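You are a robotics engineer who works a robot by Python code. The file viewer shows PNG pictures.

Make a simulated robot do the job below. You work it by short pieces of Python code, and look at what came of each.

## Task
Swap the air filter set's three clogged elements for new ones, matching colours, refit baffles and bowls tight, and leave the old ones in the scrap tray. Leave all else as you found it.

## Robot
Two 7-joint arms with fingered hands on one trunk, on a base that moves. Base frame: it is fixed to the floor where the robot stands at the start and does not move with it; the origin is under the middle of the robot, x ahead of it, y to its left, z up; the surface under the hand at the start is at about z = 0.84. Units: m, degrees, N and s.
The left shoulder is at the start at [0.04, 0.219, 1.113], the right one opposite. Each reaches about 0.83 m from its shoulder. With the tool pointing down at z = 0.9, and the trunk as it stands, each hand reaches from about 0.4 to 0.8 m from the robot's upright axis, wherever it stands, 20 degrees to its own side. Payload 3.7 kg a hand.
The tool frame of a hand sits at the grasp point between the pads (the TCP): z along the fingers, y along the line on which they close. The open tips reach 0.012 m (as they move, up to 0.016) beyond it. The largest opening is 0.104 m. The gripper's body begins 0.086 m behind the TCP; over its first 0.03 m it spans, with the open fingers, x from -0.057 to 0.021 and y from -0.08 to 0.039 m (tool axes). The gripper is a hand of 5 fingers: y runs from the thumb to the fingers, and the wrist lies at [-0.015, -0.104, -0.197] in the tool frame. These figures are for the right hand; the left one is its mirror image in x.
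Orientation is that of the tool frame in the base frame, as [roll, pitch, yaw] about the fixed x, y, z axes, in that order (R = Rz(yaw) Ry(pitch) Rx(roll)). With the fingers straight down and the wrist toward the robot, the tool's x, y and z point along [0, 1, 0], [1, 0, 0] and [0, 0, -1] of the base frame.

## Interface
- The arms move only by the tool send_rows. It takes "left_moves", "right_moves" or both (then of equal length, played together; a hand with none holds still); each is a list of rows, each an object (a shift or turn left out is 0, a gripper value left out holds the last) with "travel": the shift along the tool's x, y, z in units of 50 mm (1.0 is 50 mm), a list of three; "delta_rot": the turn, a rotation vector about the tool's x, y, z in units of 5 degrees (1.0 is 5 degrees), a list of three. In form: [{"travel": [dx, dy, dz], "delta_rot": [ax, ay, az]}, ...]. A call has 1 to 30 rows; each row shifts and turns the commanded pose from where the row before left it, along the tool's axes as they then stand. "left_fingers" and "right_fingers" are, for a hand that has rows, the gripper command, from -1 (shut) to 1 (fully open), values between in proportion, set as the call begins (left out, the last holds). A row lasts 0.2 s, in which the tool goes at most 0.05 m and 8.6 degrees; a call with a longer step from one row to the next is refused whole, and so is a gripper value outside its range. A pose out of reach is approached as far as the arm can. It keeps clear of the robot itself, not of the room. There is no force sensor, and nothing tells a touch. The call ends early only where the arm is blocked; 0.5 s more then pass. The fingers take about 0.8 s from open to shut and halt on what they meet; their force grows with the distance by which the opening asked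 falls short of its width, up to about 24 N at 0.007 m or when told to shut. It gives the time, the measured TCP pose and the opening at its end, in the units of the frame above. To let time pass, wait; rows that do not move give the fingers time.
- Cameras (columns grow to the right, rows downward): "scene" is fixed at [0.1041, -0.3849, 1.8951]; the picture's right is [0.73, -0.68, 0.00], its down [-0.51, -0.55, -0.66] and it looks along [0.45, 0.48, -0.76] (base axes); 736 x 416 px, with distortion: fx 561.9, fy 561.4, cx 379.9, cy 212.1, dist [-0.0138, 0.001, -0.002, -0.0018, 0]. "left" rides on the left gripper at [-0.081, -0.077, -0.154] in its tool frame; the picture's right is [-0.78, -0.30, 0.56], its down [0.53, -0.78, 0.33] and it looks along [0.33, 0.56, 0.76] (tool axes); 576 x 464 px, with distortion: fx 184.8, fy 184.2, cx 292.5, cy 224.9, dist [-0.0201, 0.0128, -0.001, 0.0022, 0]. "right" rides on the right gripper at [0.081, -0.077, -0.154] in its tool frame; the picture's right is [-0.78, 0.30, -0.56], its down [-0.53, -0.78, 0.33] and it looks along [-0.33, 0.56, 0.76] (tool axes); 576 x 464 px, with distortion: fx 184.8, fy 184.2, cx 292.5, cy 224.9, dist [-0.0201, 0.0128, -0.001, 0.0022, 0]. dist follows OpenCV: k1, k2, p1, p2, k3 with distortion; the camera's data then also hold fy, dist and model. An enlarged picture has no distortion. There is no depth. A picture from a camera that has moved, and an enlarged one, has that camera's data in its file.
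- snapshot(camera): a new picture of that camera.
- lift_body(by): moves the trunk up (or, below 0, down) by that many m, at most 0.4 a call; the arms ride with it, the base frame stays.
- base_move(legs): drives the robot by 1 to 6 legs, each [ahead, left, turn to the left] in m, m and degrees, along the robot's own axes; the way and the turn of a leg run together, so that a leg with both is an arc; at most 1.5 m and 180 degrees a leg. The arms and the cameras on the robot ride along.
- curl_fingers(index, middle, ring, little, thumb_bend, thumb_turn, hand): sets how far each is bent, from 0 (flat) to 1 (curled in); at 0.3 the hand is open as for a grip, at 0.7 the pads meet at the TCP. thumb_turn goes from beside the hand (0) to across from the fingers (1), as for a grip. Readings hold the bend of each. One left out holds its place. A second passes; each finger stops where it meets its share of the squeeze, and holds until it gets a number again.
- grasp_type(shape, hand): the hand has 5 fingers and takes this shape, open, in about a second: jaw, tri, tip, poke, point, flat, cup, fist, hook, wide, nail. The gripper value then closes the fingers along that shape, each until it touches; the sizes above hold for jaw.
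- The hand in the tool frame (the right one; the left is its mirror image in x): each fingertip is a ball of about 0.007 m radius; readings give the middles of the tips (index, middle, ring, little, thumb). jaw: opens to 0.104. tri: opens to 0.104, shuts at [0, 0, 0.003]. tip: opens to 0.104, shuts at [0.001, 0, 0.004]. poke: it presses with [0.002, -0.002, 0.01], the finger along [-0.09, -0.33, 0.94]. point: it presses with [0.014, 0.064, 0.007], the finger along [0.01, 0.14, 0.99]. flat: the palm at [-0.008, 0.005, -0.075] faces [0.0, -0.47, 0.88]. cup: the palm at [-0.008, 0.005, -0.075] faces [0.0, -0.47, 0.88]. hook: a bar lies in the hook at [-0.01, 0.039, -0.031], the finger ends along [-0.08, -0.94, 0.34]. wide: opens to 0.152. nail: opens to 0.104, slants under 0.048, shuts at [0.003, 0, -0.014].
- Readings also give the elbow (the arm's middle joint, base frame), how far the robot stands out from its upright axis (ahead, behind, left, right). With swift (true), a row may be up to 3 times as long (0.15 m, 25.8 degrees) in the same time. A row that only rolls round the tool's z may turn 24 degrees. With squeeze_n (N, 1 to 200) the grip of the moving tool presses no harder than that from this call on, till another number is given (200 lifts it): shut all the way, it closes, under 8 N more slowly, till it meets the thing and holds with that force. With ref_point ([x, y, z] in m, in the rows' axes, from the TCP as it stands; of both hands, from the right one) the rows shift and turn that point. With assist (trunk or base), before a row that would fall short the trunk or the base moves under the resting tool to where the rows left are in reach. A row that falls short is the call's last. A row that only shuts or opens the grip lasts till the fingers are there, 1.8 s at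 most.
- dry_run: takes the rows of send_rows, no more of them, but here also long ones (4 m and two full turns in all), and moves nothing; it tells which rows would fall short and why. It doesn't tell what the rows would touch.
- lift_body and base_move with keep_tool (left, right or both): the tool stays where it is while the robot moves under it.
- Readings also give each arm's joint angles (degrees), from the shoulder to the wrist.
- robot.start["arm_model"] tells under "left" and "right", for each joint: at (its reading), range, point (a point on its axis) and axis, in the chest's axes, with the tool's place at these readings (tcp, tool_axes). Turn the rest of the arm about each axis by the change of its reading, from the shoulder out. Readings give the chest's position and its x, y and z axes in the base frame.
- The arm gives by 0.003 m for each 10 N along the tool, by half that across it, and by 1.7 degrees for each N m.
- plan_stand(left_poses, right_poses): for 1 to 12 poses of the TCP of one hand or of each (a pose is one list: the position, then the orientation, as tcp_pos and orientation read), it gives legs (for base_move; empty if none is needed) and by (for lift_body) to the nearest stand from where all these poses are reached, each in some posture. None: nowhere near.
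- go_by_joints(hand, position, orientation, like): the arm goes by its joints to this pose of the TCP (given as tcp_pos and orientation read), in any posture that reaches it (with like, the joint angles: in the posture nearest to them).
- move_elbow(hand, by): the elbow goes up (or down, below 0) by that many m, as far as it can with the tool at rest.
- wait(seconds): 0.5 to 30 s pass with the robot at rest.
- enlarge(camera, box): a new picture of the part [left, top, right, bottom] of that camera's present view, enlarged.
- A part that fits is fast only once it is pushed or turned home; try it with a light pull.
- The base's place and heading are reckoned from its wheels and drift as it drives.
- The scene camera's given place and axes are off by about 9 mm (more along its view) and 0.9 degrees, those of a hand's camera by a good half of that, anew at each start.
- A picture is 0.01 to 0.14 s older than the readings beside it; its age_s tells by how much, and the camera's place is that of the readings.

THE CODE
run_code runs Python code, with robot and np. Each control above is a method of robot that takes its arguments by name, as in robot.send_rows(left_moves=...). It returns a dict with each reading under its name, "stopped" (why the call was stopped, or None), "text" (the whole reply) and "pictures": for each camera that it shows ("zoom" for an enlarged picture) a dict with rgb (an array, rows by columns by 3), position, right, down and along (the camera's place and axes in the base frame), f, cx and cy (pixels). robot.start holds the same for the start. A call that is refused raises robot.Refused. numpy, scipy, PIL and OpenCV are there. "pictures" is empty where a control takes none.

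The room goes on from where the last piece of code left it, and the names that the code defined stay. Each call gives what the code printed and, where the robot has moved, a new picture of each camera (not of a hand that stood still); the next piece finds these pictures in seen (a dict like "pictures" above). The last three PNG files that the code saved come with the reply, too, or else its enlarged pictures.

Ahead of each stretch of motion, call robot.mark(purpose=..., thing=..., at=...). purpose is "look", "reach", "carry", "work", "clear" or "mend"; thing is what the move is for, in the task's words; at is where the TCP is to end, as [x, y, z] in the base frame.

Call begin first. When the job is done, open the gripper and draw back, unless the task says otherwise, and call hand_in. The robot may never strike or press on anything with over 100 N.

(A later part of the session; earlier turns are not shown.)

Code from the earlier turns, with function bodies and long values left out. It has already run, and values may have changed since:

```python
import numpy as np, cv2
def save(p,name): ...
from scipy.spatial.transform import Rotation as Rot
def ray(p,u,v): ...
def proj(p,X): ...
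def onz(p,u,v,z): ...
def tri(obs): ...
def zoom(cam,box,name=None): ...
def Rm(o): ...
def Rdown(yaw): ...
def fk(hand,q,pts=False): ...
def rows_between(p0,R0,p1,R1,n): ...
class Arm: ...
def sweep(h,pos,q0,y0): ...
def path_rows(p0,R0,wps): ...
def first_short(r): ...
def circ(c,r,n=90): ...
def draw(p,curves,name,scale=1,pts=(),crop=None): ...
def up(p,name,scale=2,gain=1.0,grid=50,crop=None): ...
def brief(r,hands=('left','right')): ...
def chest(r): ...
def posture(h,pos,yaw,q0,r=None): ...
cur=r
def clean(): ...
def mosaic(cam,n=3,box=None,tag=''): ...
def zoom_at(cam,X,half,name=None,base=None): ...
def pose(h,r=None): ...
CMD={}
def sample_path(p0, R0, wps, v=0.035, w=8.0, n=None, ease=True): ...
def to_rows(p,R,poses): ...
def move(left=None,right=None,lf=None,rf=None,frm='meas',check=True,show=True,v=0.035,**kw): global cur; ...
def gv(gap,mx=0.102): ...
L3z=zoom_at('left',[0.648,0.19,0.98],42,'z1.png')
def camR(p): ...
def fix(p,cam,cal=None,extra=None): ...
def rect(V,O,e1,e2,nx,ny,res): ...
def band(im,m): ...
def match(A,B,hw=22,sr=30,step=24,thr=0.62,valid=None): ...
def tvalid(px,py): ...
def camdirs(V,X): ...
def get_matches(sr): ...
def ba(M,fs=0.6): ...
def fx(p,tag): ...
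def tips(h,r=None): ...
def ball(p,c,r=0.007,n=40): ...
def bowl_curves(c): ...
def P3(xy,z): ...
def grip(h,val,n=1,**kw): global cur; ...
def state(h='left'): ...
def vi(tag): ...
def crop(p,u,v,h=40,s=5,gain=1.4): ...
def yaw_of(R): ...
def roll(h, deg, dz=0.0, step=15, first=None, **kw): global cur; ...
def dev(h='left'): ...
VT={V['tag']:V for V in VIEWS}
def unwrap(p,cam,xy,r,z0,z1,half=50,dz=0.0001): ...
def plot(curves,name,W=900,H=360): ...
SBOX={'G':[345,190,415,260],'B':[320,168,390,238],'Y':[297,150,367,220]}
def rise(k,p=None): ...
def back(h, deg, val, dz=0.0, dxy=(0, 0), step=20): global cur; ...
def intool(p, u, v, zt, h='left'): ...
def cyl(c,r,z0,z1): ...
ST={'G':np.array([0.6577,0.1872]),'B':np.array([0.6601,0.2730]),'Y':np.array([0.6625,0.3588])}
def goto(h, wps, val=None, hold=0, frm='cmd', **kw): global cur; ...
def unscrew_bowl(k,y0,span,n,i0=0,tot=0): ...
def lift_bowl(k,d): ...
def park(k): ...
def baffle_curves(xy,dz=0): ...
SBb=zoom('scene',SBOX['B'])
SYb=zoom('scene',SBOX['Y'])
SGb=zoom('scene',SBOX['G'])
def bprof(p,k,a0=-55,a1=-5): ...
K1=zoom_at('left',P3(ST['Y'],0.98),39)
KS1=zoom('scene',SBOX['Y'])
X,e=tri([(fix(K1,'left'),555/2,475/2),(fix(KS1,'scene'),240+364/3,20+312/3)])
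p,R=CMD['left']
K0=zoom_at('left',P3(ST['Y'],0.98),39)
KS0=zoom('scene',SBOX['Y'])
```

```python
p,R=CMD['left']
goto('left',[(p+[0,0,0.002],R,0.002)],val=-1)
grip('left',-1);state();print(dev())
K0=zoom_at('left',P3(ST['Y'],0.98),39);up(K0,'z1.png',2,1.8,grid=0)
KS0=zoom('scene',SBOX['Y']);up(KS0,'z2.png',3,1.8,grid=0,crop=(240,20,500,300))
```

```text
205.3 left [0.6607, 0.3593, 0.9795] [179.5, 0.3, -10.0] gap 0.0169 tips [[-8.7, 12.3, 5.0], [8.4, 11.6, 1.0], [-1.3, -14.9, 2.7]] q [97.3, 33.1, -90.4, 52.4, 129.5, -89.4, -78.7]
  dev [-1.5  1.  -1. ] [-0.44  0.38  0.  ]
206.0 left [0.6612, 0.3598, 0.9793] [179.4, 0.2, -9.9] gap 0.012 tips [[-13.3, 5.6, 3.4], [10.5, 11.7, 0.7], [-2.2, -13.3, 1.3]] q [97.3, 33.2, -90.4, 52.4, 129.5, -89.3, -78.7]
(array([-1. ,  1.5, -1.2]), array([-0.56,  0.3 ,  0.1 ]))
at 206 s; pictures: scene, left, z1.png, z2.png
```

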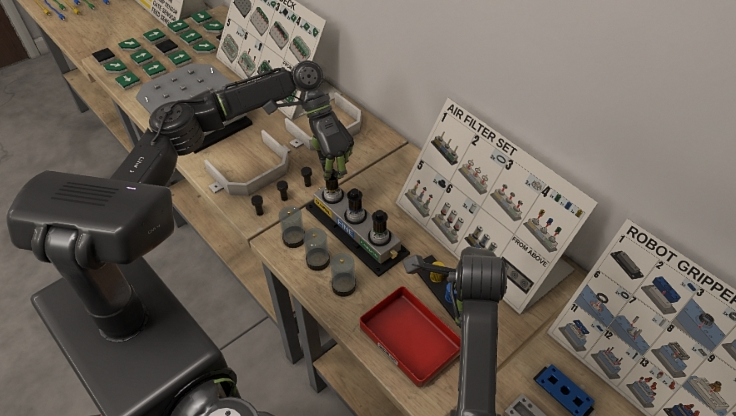

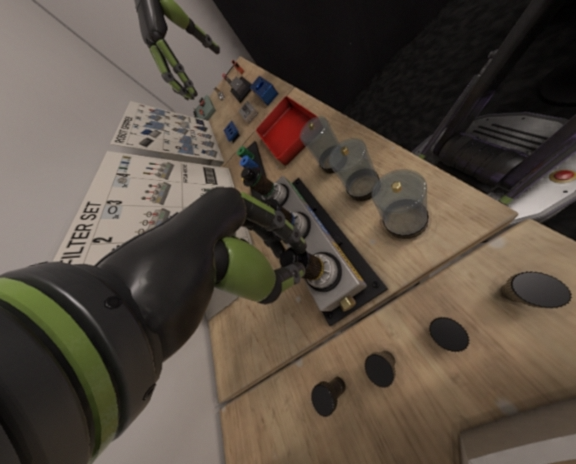

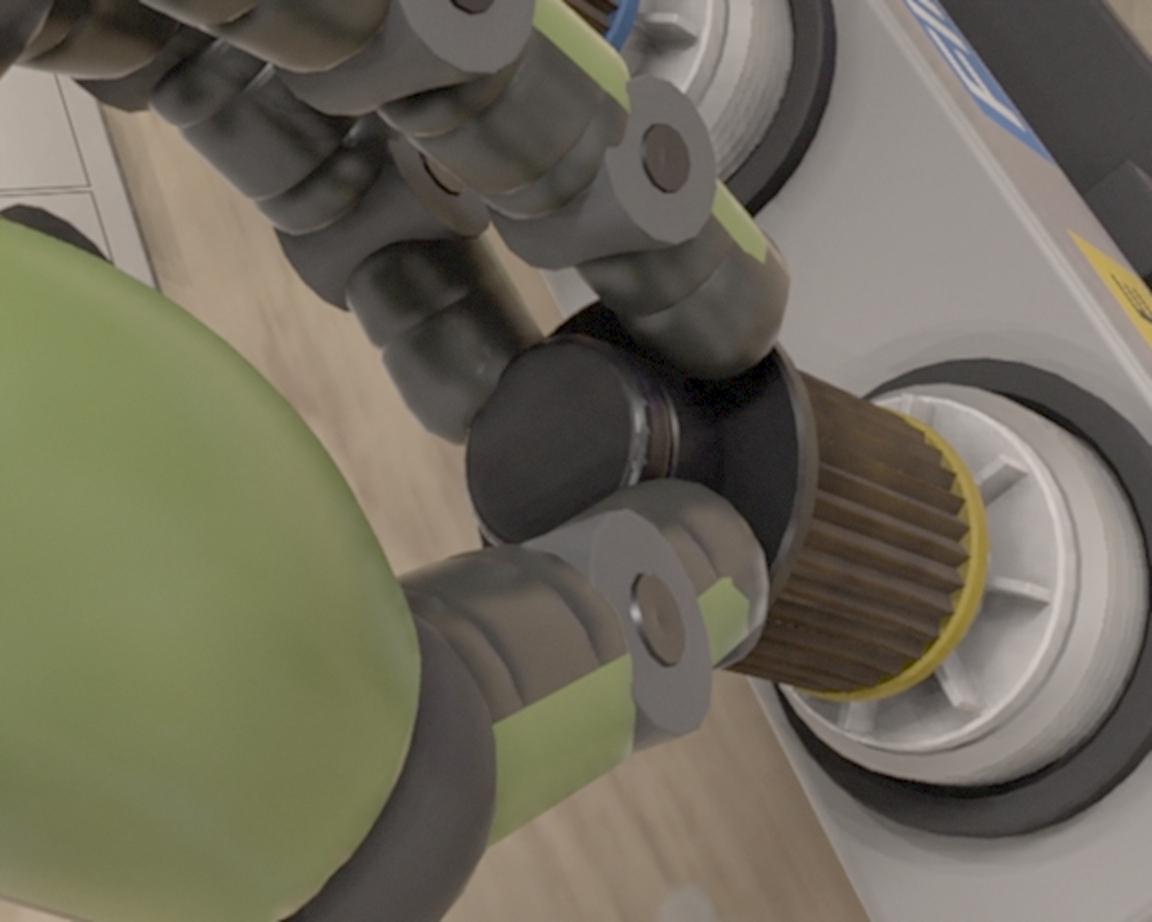

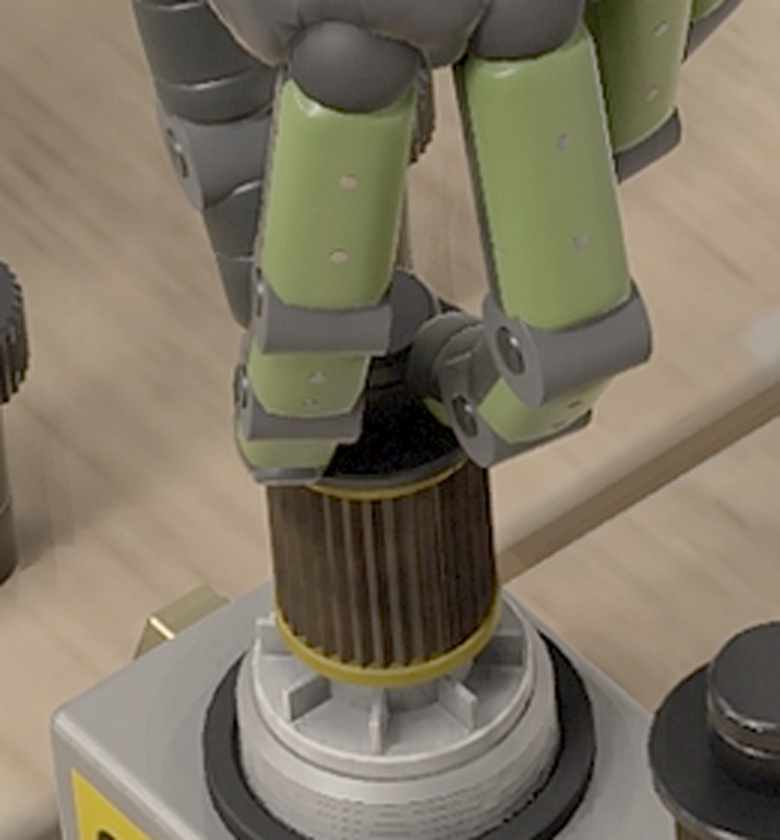

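```python
robot.mark(purpose='mend',thing="coarse station's baffle",at=[0.6625,0.3583,0.9705])
goto('left',[(P3(ST['Y']+[0.0,-0.001],0.9708),Rdown(-10),0.006)],val=gv(0.050),hold=2)
grip('left',-1);state();print(dev())
K0=zoom_at('left',P3(ST['Y'],0.97),39);up(K0,'z1.png',2,1.8,grid=0)
KS0=zoom('scene',SBOX['Y']);up(KS0,'z2.png',3,1.8,grid=0,crop=(240,20,500,300))
```

```text
208.1 left [0.6633, 0.3576, 0.9691] [179.7, 0.2, -10.1] gap 0.0504 tips [[-8.6, 33.0, 4.1], [9.3, 31.8, 4.0], [0.7, -33.2, 3.7]] q [96.3, 33.1, -90.3, 52.6, 128.9, -88.5, -79.3]
  dev [ 0.8 -0.2 -1.7] [-0.26  0.25 -0.1 ]
209.6 left [0.6636, 0.3573, 0.9691] [179.7, 0.2, -10.1] gap 0.0297 tips [[-8.1, 19.1, 3.9], [9.2, 19.1, 4.4], [0.3, -24.9, 2.5]] q [96.3, 33.1, -90.3, 52.7, 128.9, -88.5, -79.2]
(array([ 1.1, -0.5, -1.7]), array([-0.26,  0.25, -0.1 ]))
at 210 s; pictures: scene, left, z1.png, z2.png
```

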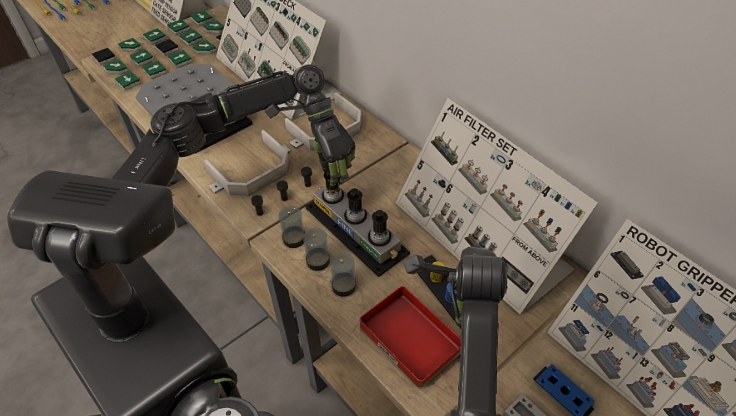

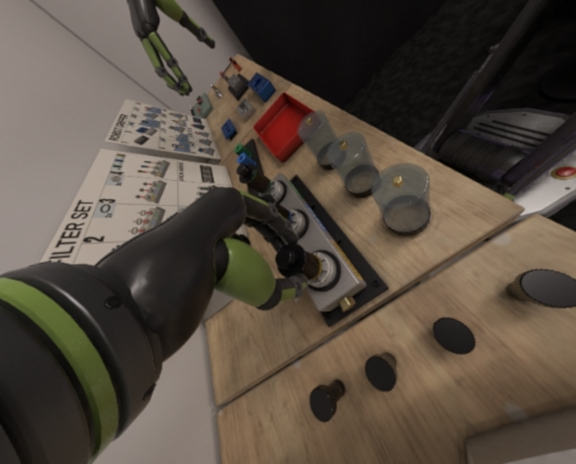

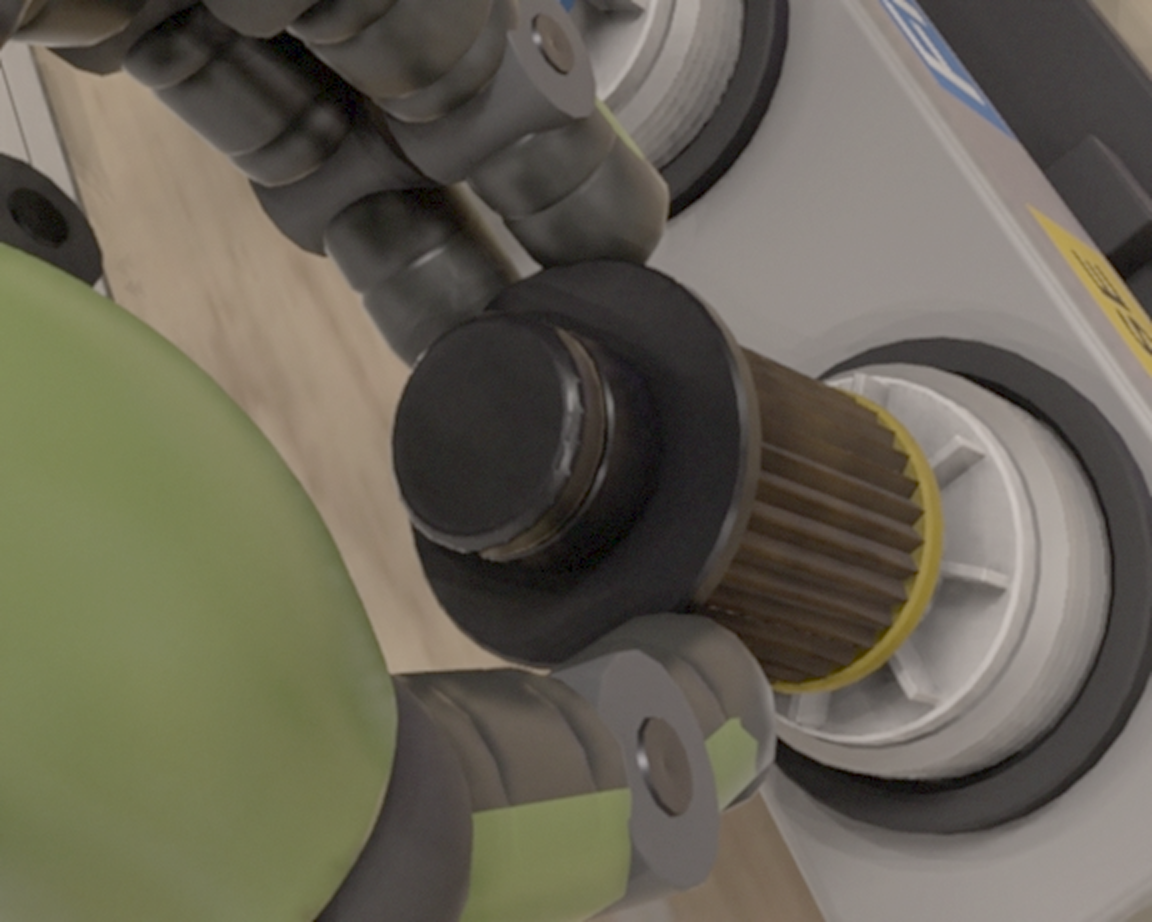

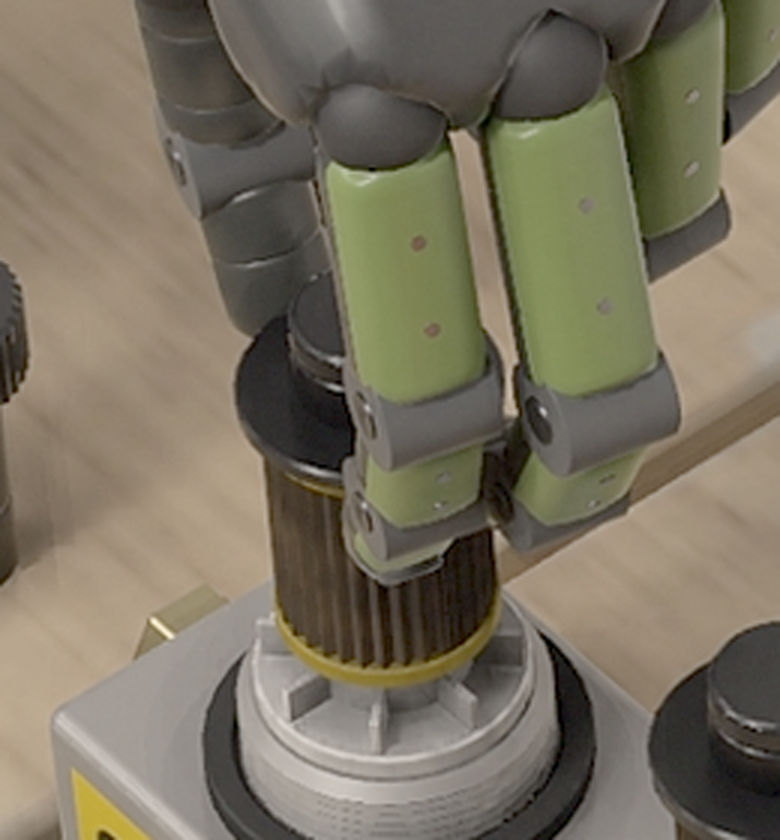

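```python
def roll(h,deg,dz=0.0,step=15,c=(0,0),hold=0,**kw):
    # turn about the vertical through the tool point c by deg (positive = anticlockwise from above), rising by dz
    global cur
    n=max(1,int(np.ceil(abs(deg)/step+(0.9 if abs(deg)>step else 0))));w=np.ones(n)
    if n>2: w[0]=0.5;w[-1]=0.6
    s=np.cumsum(w/w.sum());p,R=CMD[h];cc=np.array([c[0],c[1],0.]);C=p+R@cc;poses=[(p,R)]*hold
    for x in s:
        R1=R@Rot.from_euler('z',-deg*x,degrees=True).as_matrix();poses.append((C-R1@cc+np.array([0,0,dz*x]),R1))
    rows=to_rows(p,R,poses)
    for r_ in rows: r_['delta_rot'][0]=r_['delta_rot'][1]=0.0
    d=robot.dry_run(**{h+'_moves':rows})
    if 'fall short' in d['text']: print(d['text'][:400]);raise RuntimeError('short')
    cur=robot.send_rows(**{h+'_moves':rows},**kw);CMD[h]=poses[-1]
    if cur['stopped']: print('STOPPED',cur['stopped'])
    return cur
CB=(0,-0.0012)
robot.mark(purpose='work',thing="coarse station's baffle",at=[0.6625,0.3588,0.973])
roll('left',70,0.0002,step=9,c=CB);state();print(dev())
K1=zoom_at('left',P3(ST['Y'],0.97),39);up(K1,'z1.png',2,1.8,grid=0)
KS1=zoom('scene',SBOX['Y']);up(KS1,'z2.png',3,1.8,grid=0,crop=(240,20,500,300))
plot([bprof(SYb,'Y',-20,20),bprof(KS1,'Y',-20,20)],'z3.png')
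```

```text
211.9 left [0.6649, 0.36, 0.9707] [179.9, 0.0, 60.2] gap 0.0196 tips [[-8.8, 15.9, 4.1], [9.4, 13.6, 3.4], [0.5, -19.0, 1.6]] q [111.9, 48.4, -110.9, 93.8, 93.8, -48.5, 16.5]
(array([ 1.2,  1.6, -0.3]), array([-0.05, -0.09,  0.2 ]))
at 212 s; pictures: scene, left, z1.png, z2.png, z3.png
```

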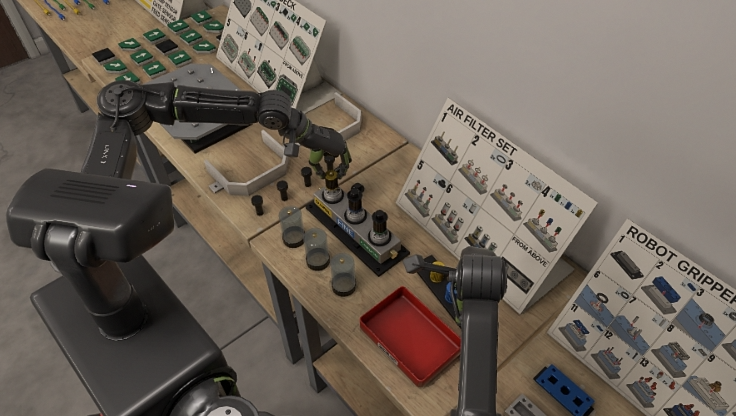

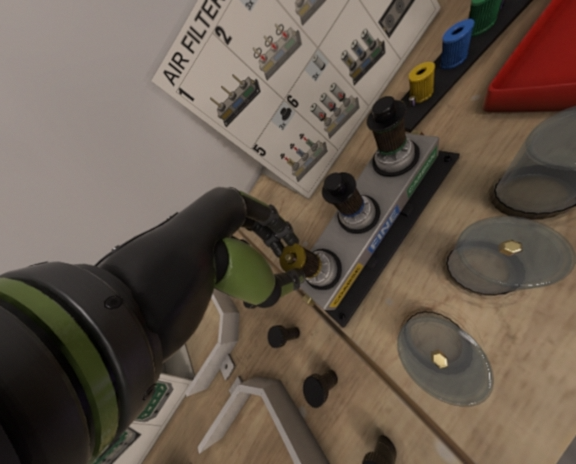

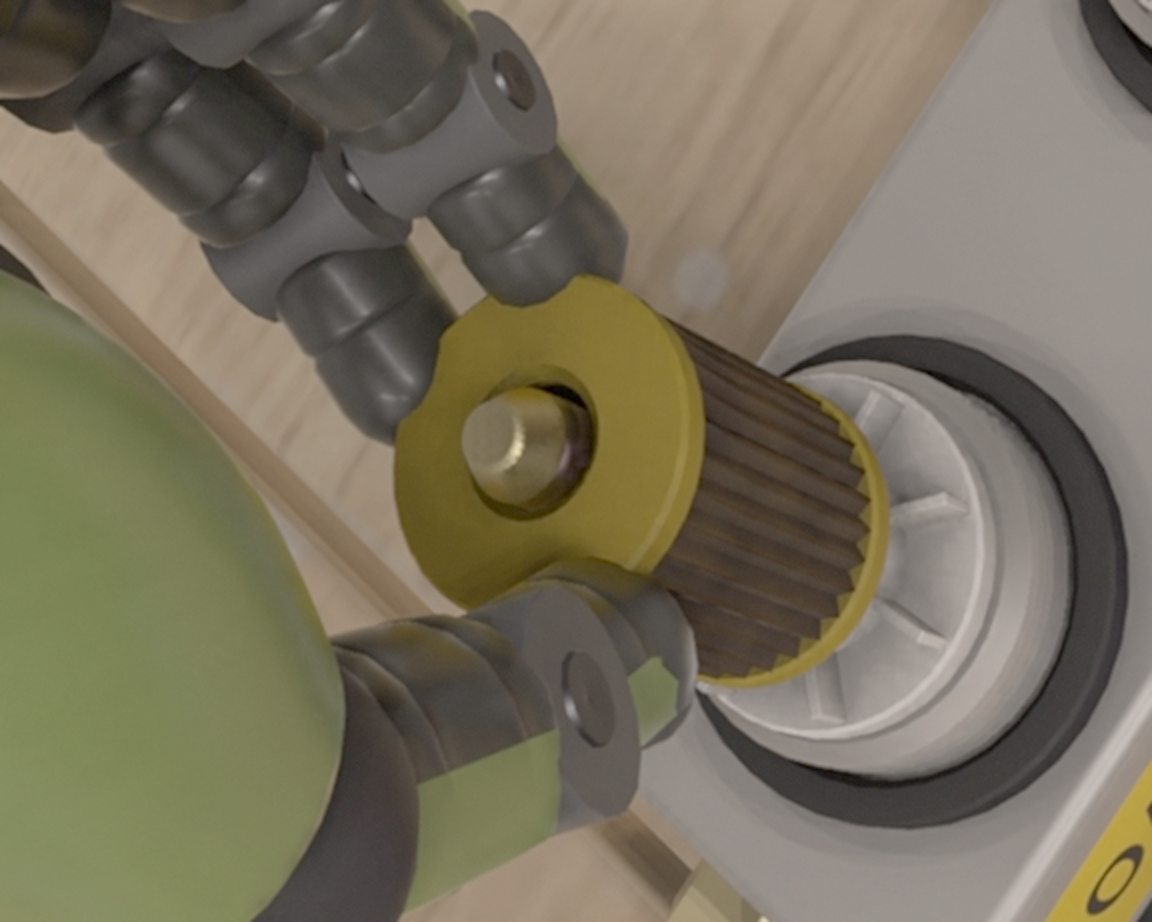

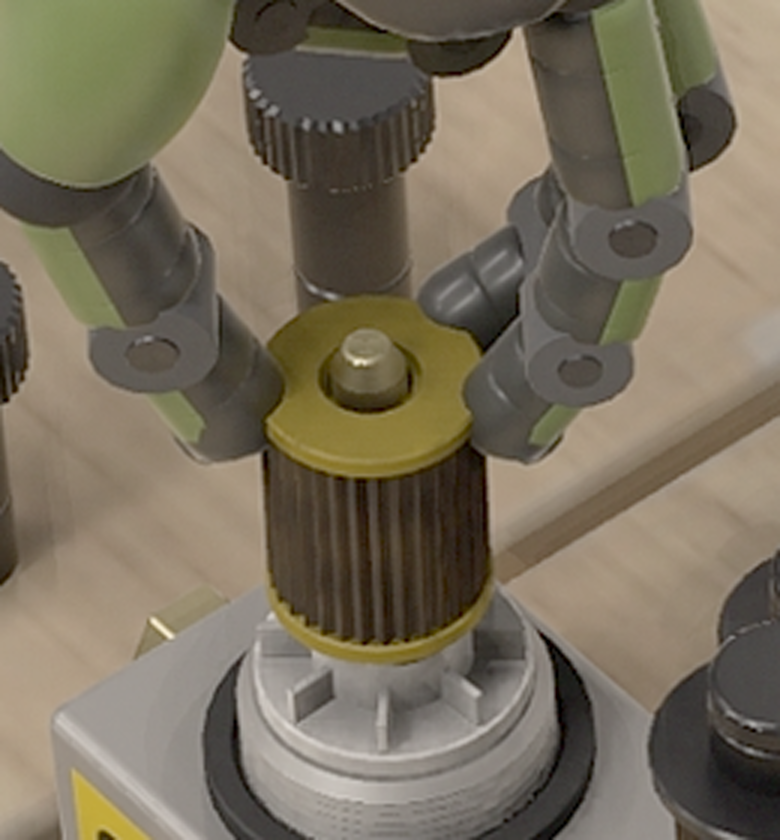

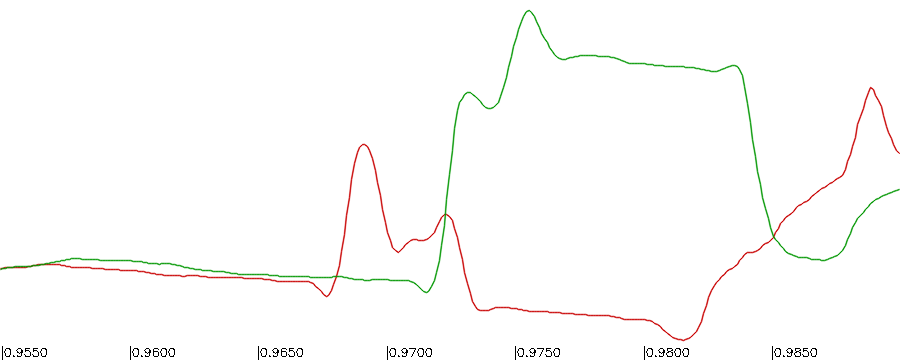

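```python
zoom('scene',[300,130,440,250],'z1.png');zoom('left',[250,120,430,300],'z2.png');zoom('right',[90,0,290,170],'z3.png')
```

```text
at 212 s; pictures: z1.png, z2.png, z3.png
```

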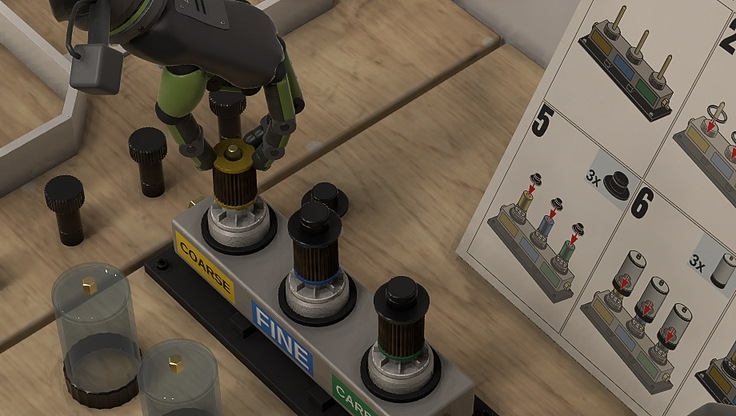

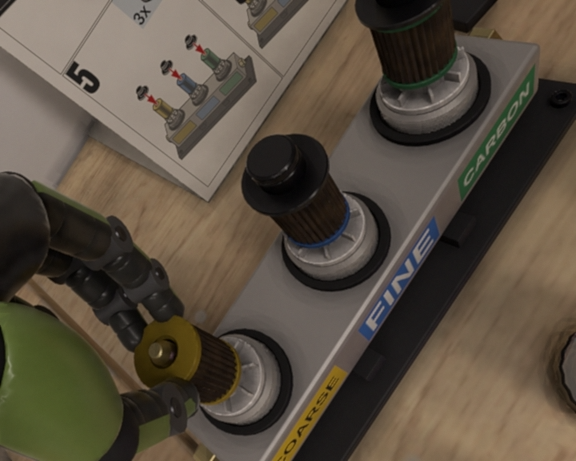

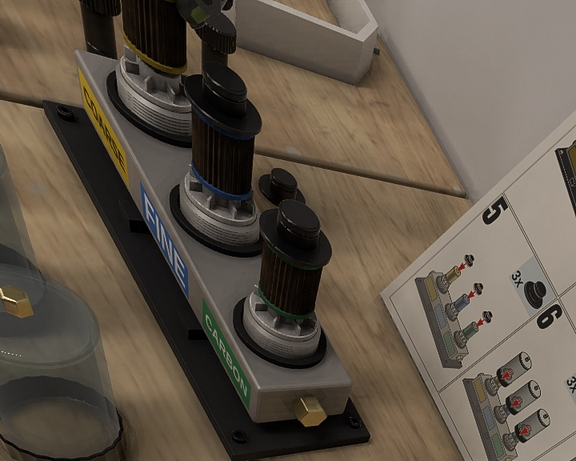

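```python
a=zoom('scene',[300,130,440,250]);b=zoom('right',[90,0,290,170])
BF,e=tri([(fix(a,'scene'),324,191),(fix(b,'right'),283,175)]);print('fallen baffle',BF,e,onz(fix(a,'scene'),324,191,0.858))
robot.mark(purpose='reach',thing="old coarse (yellow) element",at=[0.6637,0.3583,0.958])
p,R=CMD['left']
goto('left',[(P3(p,0.958),R,0.008)],val=gv(0.042),hold=2)
grip('left',-1,squeeze_n=12);state();print(dev())
robot.mark(purpose='carry',thing="old coarse (yellow) element",at=[0.56,0.02,0.885])
goto('left',[(P3(p,0.975),R,0.012),(P3(p,1.035),R,0.022)])
K1=zoom_at('left',P3(ST['Y'],0.98),45);up(K1,'z1.png',2,1.5,grid=0)
KS1=zoom('scene',SBOX['Y']);up(KS1,'z2.png',3,1.5,grid=0,crop=(240,20,500,300))
KR0=zoom_at('right',P3(ST['Y'],0.97),39);up(KR0,'z3.png',2,1.5,grid=0)
```

```text
fallen baffle [0.7542 0.3708 0.8619] [0.0006998960076688199, 0.0006998960076686123] [0.7557 0.3735 0.858 ]
214.0 left [0.6641, 0.3592, 0.9575] [-180.0, 0.0, 60.1] gap 0.0443 tips [[-8.2, 27.7, 3.8], [9.4, 27.8, 4.2], [-0.2, -30.2, 1.8]] q [110.4, 48.4, -111.2, 94.2, 92.4, -47.3, 17.1]
  dev [ 0.4  0.8 -0.5] [0.  0.  0.1]
215.5 left [0.6641, 0.359, 0.9576] [-180.0, 0.0, 60.1] gap 0.0245 tips [[-7.8, 17.1, 4.1], [9.2, 17.6, 3.2], [0.2, -21.6, 3.0]] q [110.4, 48.4, -111.2, 94.2, 92.4, -47.3, 17.1]
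(array([ 0.4,  0.6, -0.4]), array([0. , 0. , 0.1]))
217.1 left [0.6615, 0.3601, 1.0349] [-180.0, 0.1, 60.2] gap 0.0226 tips [[-8.6, 15.9, 4.4], [9.4, 16.9, 2.2], [-1.8, -22.1, 3.3]] q [117.4, 47.2, -107.6, 90.6, 100.0, -56.3, 13.3]
  dev [-2.2  1.7 -0.1] [-0.09  0.05  0.2 ]
at 217 s; pictures: scene, left, z1.png, z2.png, z3.png
```

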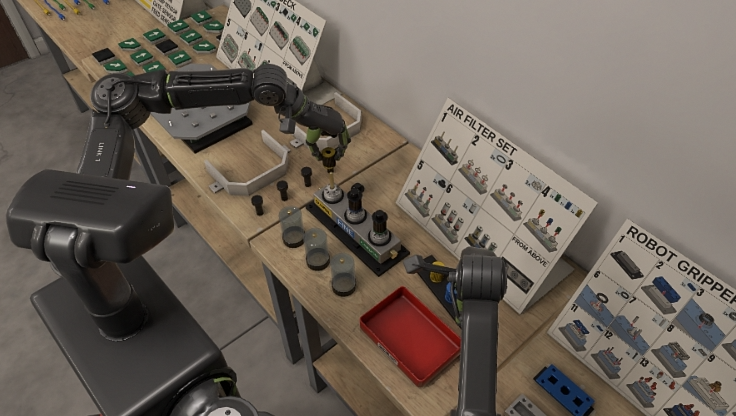

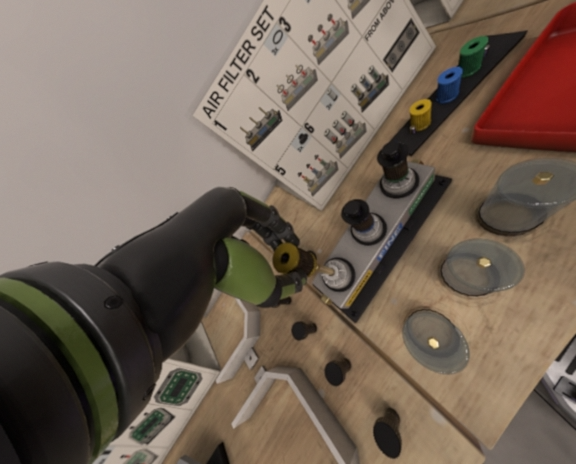

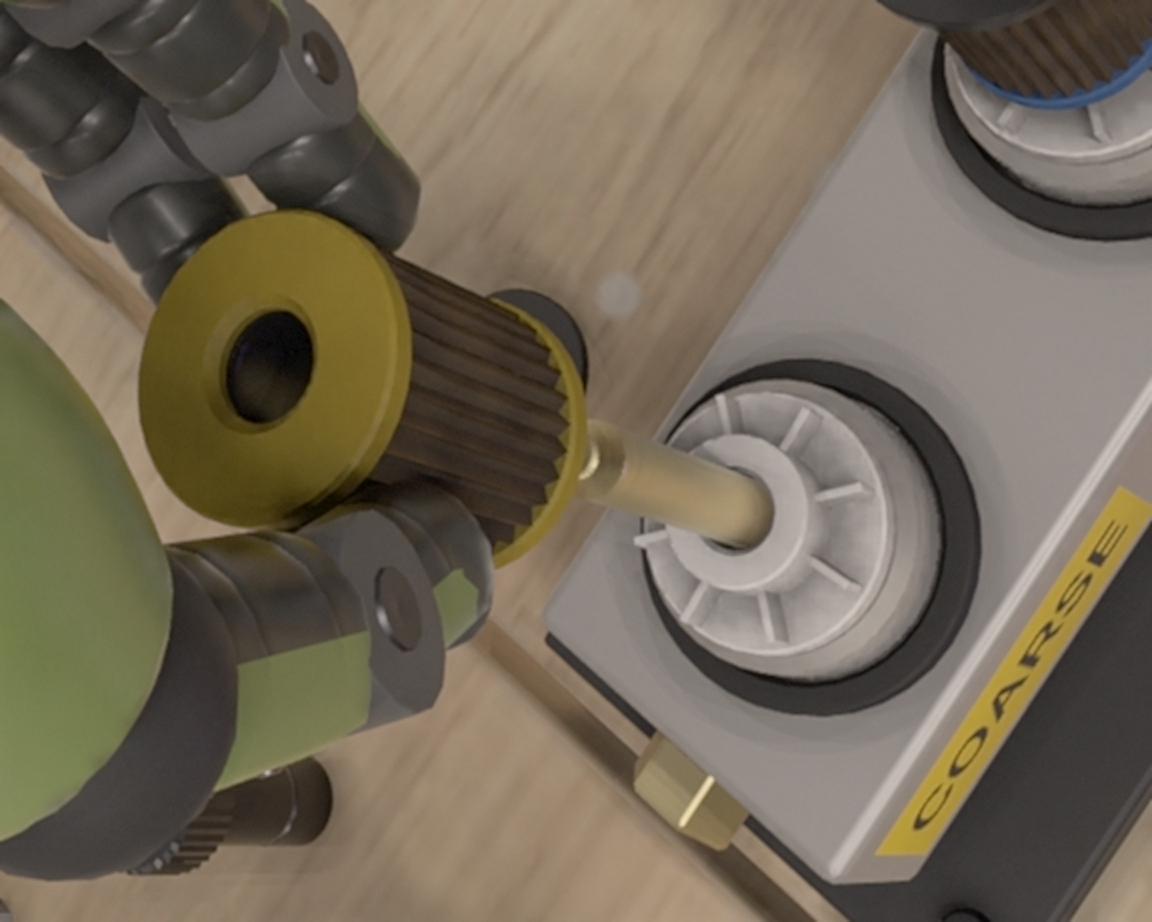

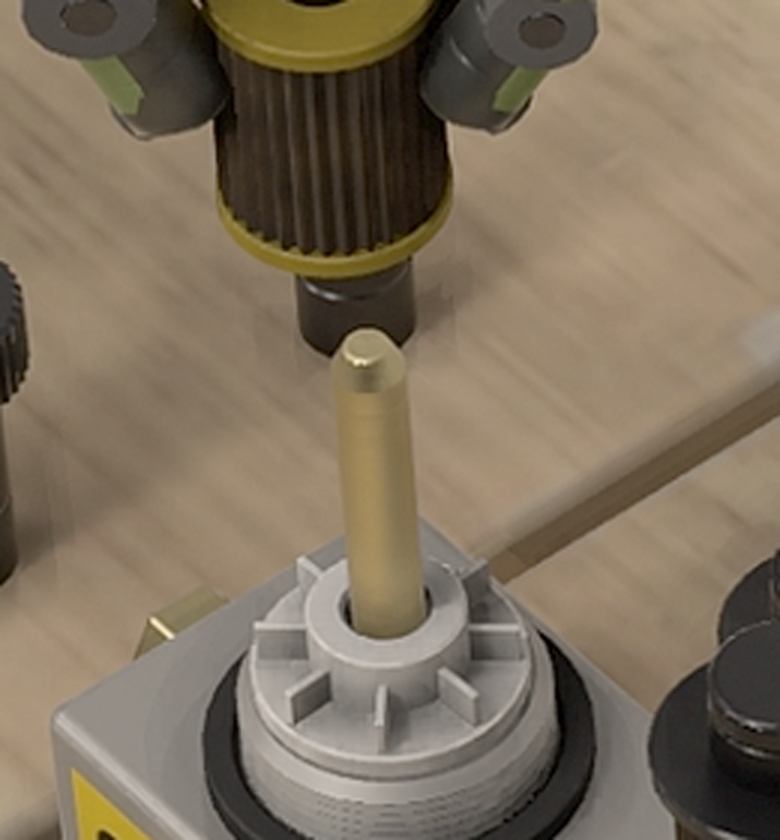

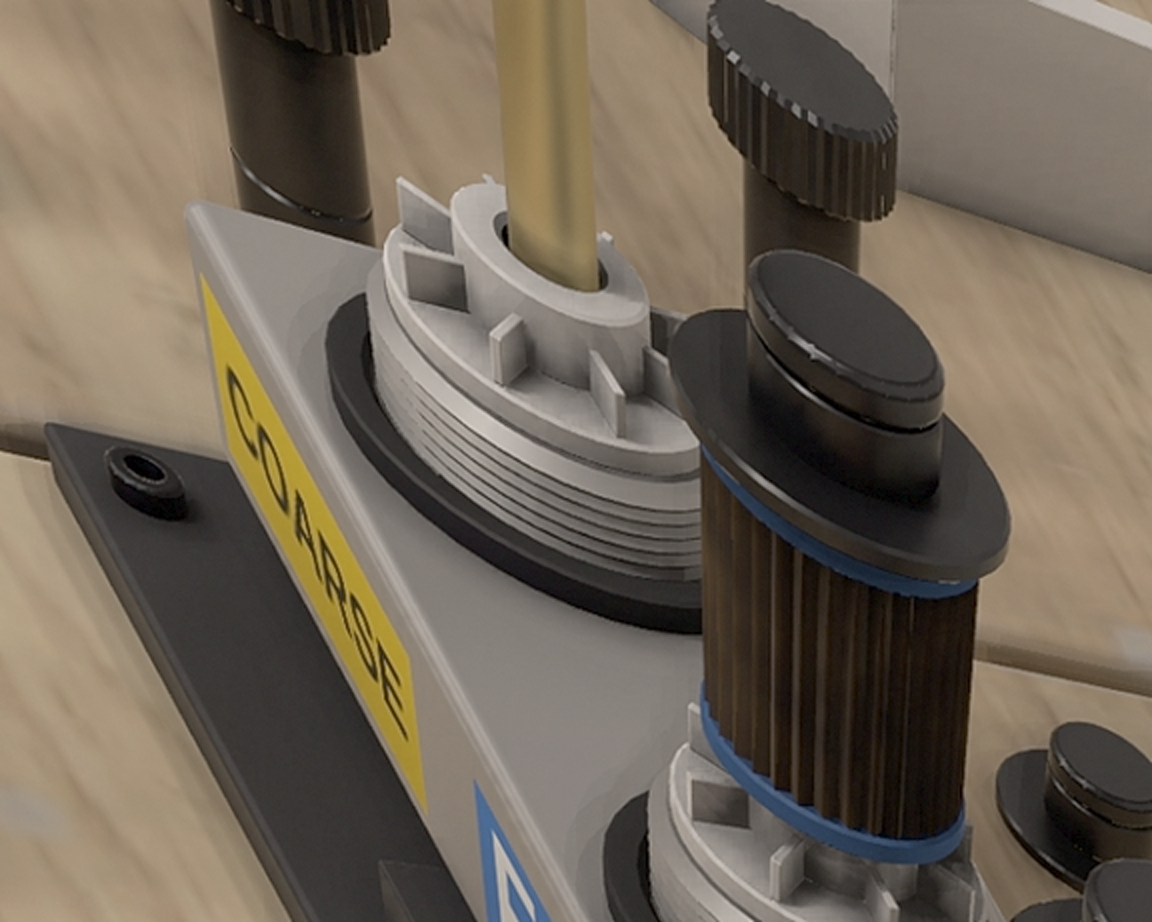

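```python
X,e=tri([(fix(KS1,'scene'),240+364/3,20+346/3),(fix(KR0,'right'),552/2,130/2)])
Rn=robot.snapshot(camera='right')['pictures']['right'];q=fix(Rn,'right')
print('tray',[onz(q,u,v,0.868).round(3) for u,v in [(98,217),(195,193),(243,288),(165,339)]])
print('stud top',onz(fix(KS1,'scene'),240+364/3,20+346/3,0.981))
goto('left',[(P3([0.60,0.25],1.035),Rdown(55)),(P3([0.555,0.07],1.0),Rdown(45)),(P3([0.55,0.025],0.94),Rdown(45)),(P3([0.55,0.025],0.895),Rdown(45),0.025),(P3([0.55,0.025],0.876),Rdown(45),0.01)])
p,R=pose('left');cv=cyl(p,0.015,0.846,0.886)
draw(fix(zoom_at('scene',P3(p,0.88),40),'scene'),cv,'z1.png',1);draw(fix(zoom_at('right',P3(p,0.88),50),'right'),cv,'z2.png',1)
```

```text
tray [array([0.489, 0.074, 0.868]), array([0.619, 0.07 , 0.868]), array([ 0.608, -0.121,  0.868]), array([ 0.485, -0.115,  0.868])]
stud top [0.6612 0.3565 0.981 ]
221.4 left [0.5486, 0.0253, 0.8766] [179.9, 0.1, 45.0] gap 0.0216 tips [[-8.5, 15.3, 3.7], [7.7, 16.6, 4.6], [-0.1, -22.7, 2.8]] q [105.7, 2.7, -114.3, 95.2, 68.1, -42.1, 63.4]
  dev [-1.4  0.3  0.6] [-0.14  0.    0.  ]
at 221 s; pictures: scene, left, z1.png, z2.png
```

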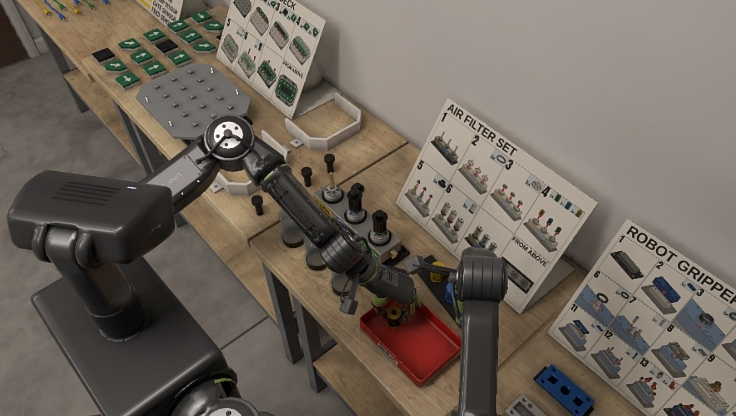

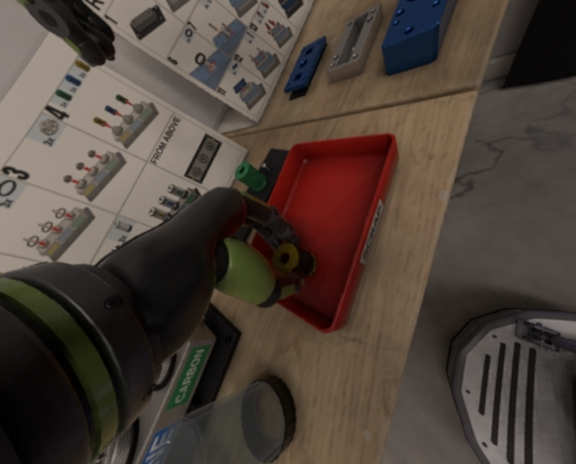

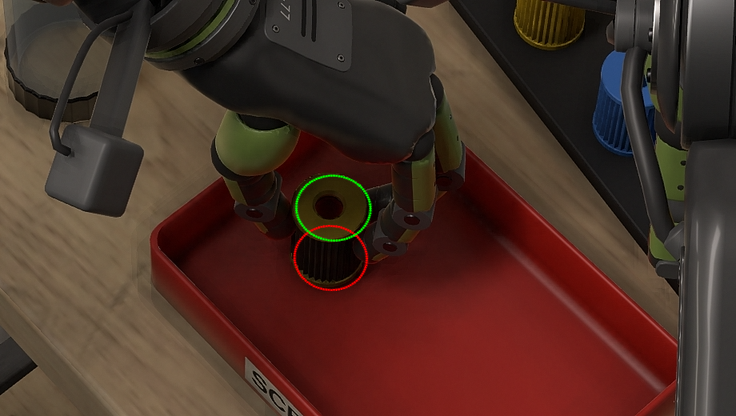

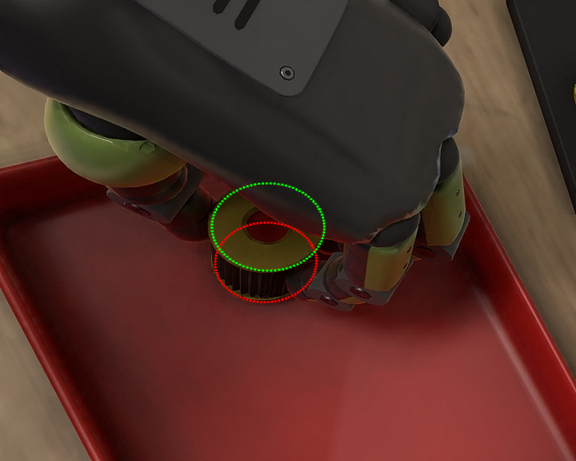

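```python
Rr=zoom('right',[205,170,295,275],'z1.png');Sr=zoom('scene',[410,245,500,325],'z2.png')
V=VT['L2'];t=[t for t in V['tiles'] if 0<proj(fx(t,'L2'),[0.69,0.0,0.89])[0]<576 and 0<proj(fx(t,'L2'),[0.69,0.0,0.89])[1]<464][0];L2t=t;save(t,'z3.png')
```

```text
at 221 s; pictures: z1.png, z2.png, z3.png
```

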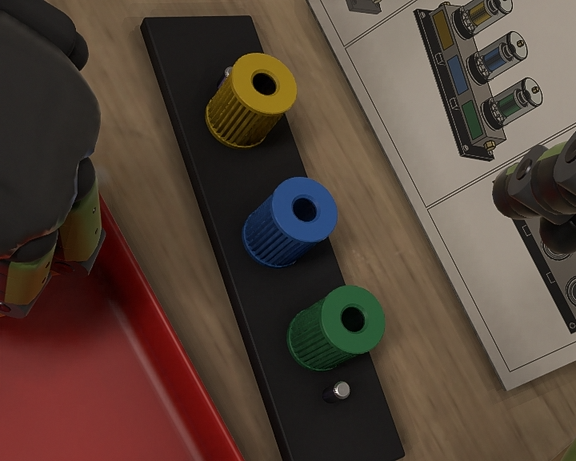

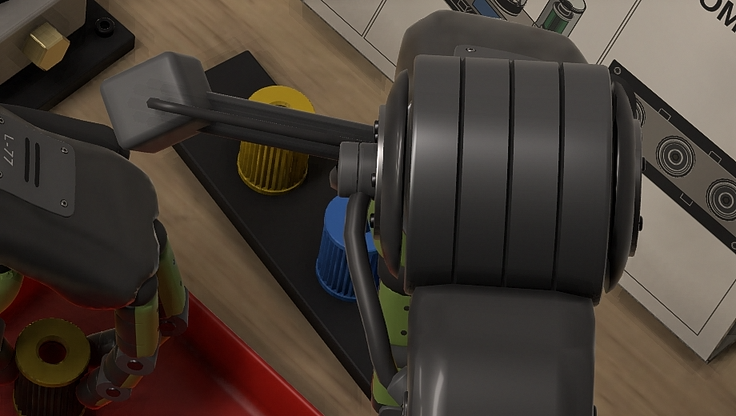

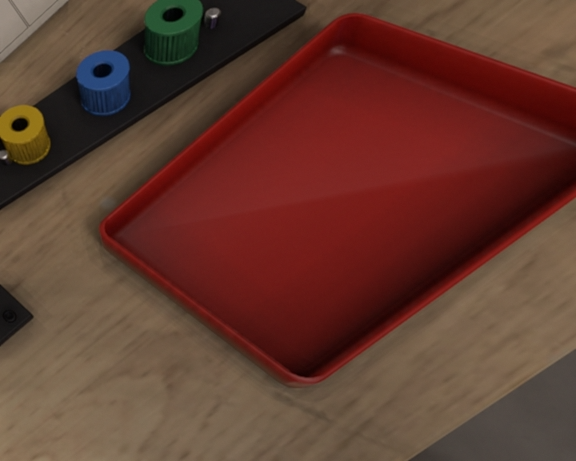

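```python
NEW={}
for k,obs in {'Y':[(fix(Rr,'right'),264,83),(fx(L2t,'L2'),20,124),(fx(L3z,'L3'),39,157)],'B':[(fix(Rr,'right'),304,208),(fx(L2t,'L2'),103,70)],'G':[(fix(Rr,'right'),353,318),(fx(L2t,'L2'),173,14)]}.items():
    X,e=tri(obs);NEW[k]=X;print(k,X,np.array(e)*1000)
robot.mark(purpose='clear',thing="old coarse (yellow) element",at=[0.55,0.025,0.95])
goto('left',[(P3([0.55,0.025],0.90),Rdown(45),0.015),(P3([0.55,0.025],0.95),Rdown(45),0.03)],val=gv(0.046),hold=2)
cur=robot.grasp_type(shape='tri',hand='right');state('right')
BF=np.array([0.7555,0.373])
pL,RL=CMD['left'];pR,RR=pose('right')
wl=[(P3([0.56,0.09],1.02),Rdown(42)),(P3([0.70,0.36],1.03),Rdown(32)),(P3(BF,0.99),Rdown(30)),(P3(BF,0.90),Rdown(30),0.028)]
print(robot.dry_run(left_moves=to_rows(pL,RL,sample_path(pL,RL,wl+[(P3(BF,0.85),Rdown(30))])))['text'][:300])
for yw in [100,110,120]:
    wr=[(P3(NEW['Y'],0.95),Rdown(yw)),(P3(NEW['Y'],0.875),Rdown(yw)),(P3(NEW['Y'],1.03),Rdown(yw)),(P3(ST['Y'],1.03),Rdown(yw)),(P3(ST['Y'],0.955),Rdown(yw))]
    print(yw,robot.dry_run(right_moves=to_rows(pR,RR,sample_path(pR,RR,wr,v=0.05)))['text'][:200])
```

```text
Y [0.6978 0.0399 0.8909] [1.0263 0.4996 0.5382]
B [ 0.6826 -0.0199  0.892 ] [0.7898 0.7898]
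G [ 0.6765 -0.0728  0.8912] [0.7706 0.7706]
224.1 left [0.5483, 0.0253, 0.9514] [179.9, 0.1, 45.0] gap 0.0476 tips [[-9.3, 31.1, 3.7], [8.7, 31.2, 4.2], [0.1, -31.4, 2.4]] q [113.6, 4.7, -109.0, 95.4, 81.2, -45.9, 55.0]
  dev [-1.7  0.3  1.4] [-0.14  0.    0.  ]
225.0 right [0.5994, -0.0992, 1.0522] [180.0, 0.0, 121.8] gap 0.1018 tips [[8.4, 57.7, 3.6], [-9.0, 59.3, 4.0], [0.4, -59.3, 2.1]] q [90.8, 61.2, -64.1, 101.4, -90.3, 79.0, -171.0]
every row is in reach
left fingertips at the last pose, as now bent (base frame): [[0.762, 0.342, 0.845], [0.777, 0.35, 0.845], [0.773, 0.392, 0.904], [0.782, 0.398, 0.91], [0.739, 0.401, 0.845]]
100 right hand would fall short: row 6, 16, 17, 18 (row 6: the arm would meet the other arm; short by 0.021 m and 0.0 degrees; the last pose is in reach with the trunk moved by 0.05 m; with assist the rob
110 right hand would fall short: row 14, 17, 18 (row 14: the arm would meet the other arm; short by 0.025 m and 0.0 degrees; the last pose is in reach with the trunk moved by 0.1 m; with assist the robot 
120 right hand would fall short: row 14, 17, 18 (row 14: the arm would meet the other arm; short by 0.009 m and 0.0 degrees; the last pose is in reach with the trunk moved by 0.05 m; with assist the robot
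at 225 s; pictures: scene, left
```

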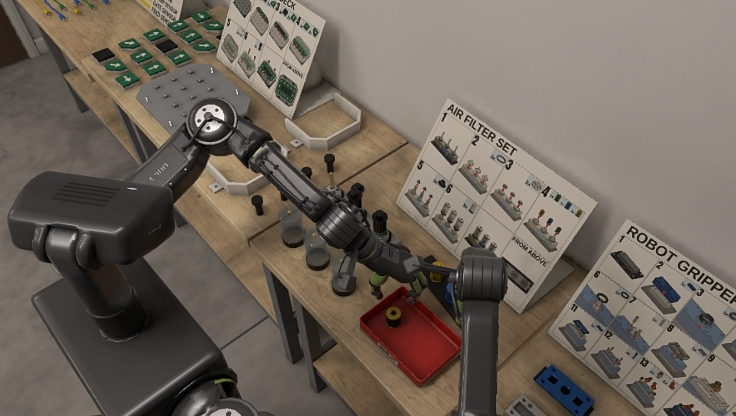

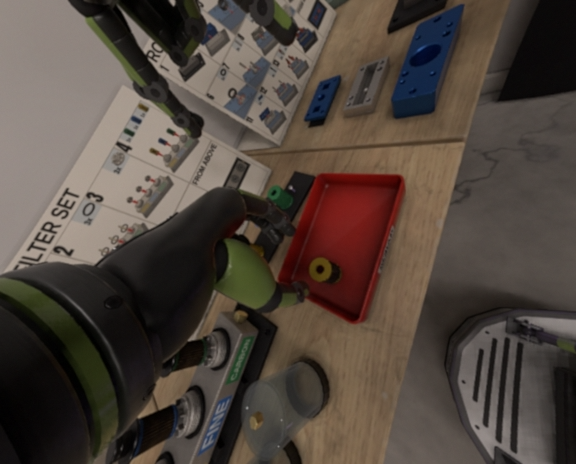

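```python
def both(wl,wr,dl=0,dr=0,lf=None,rf=None,**kw):
    # dl, dr: rows that hand waits before it starts
    global cur
    PS={}
    for h,w,d in (('left',wl,dl),('right',wr,dr)): PS[h]=[CMD[h]]*d+sample_path(*CMD[h],w)
    n=max(len(v) for v in PS.values())
    for h,w,d in (('left',wl,dl),('right',wr,dr)): PS[h]=[CMD[h]]*d+sample_path(*CMD[h],w,n=n-d)
    a={h+'_moves':to_rows(*CMD[h],PS[h]) for h in PS}
    d=robot.dry_run(**a)
    if 'fall short' in d['text']: print(d['text'][:600]);raise RuntimeError('short')
    if lf is not None:a['left_fingers']=lf
    if rf is not None:a['right_fingers']=rf
    cur=robot.send_rows(**a,**kw)
    for h in PS: CMD[h]=PS[h][-1];state(h);print('  dev',*dev(h))
    if cur['stopped']: print(cur['text']);raise RuntimeError('stopped')
print(dev('right'))
robot.mark(purpose='mend',thing="fallen baffle of the coarse station",at=[0.7555,0.373,0.89])
wl=[(P3([0.56,0.09],1.02),Rdown(42)),(P3([0.70,0.36],1.03),Rdown(32)),(P3(BF,0.99),Rdown(30)),(P3(BF,0.89),Rdown(30),0.028)]
wr=[(P3([0.675,0.02],0.97),Rdown(106)),(P3(NEW['Y'],0.935),Rdown(105),0.025),(P3(NEW['Y'],0.912),Rdown(105),0.02)]
both(wl,wr,dr=8,lf=gv(0.032),rf=gv(0.048))
def bafc(xy,z0): return cyl(xy,0.018,z0,z0+0.003)+[circ([xy[0],xy[1],z0+0.015],0.0095)]
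Lq=zoom_at('left',P3(BF,0.855),39);q=fix(Lq,'left');draw(q,bafc(BF,0.843)+[ball(q,t) for t in tips('left')[[0,1,4]]],'z1.png',2)
Rq=zoom_at('right',P3(NEW['Y'],0.88),39);q=fix(Rq,'right');draw(q,cyl(NEW['Y'],0.015,0.851,0.891)+[ball(q,t) for t in tips('right')[[0,1,4]]],'z2.png',2)
Sq=zoom_at('scene',P3(BF,0.86),35);draw(fix(Sq,'scene'),bafc(BF,0.843),'z3.png',2)
```

```text
(array([-0.6,  0.8,  2.2]), array([-0. ,  0. , -0.2]))
229.7 left [0.7555, 0.3735, 0.8887] [179.8, 0.2, 29.9] gap 0.0331 tips [[-9.4, 22.1, 4.2], [8.8, 22.8, 4.4], [-0.5, -24.5, 2.5]] q [88.8, 28.7, -92.3, 41.4, 121.3, -63.3, -55.5]
  dev [ 0.   0.5 -1.3] [-0.27  0.07 -0.1 ]
229.7 right [0.6964, 0.0411, 0.9132] [-179.8, 0.1, 105.0] gap 0.0485 tips [[8.8, 31.0, 3.4], [-8.4, 30.9, 3.9], [0.1, -32.0, 2.5]] q [81.6, 34.8, -77.0, 89.3, -120.9, 69.0, -138.9]
  dev [-1.4  1.2  1.2] [-0.15  0.17 -0.  ]
at 230 s; pictures: scene, right, left, z1.png, z2.png, z3.png
```

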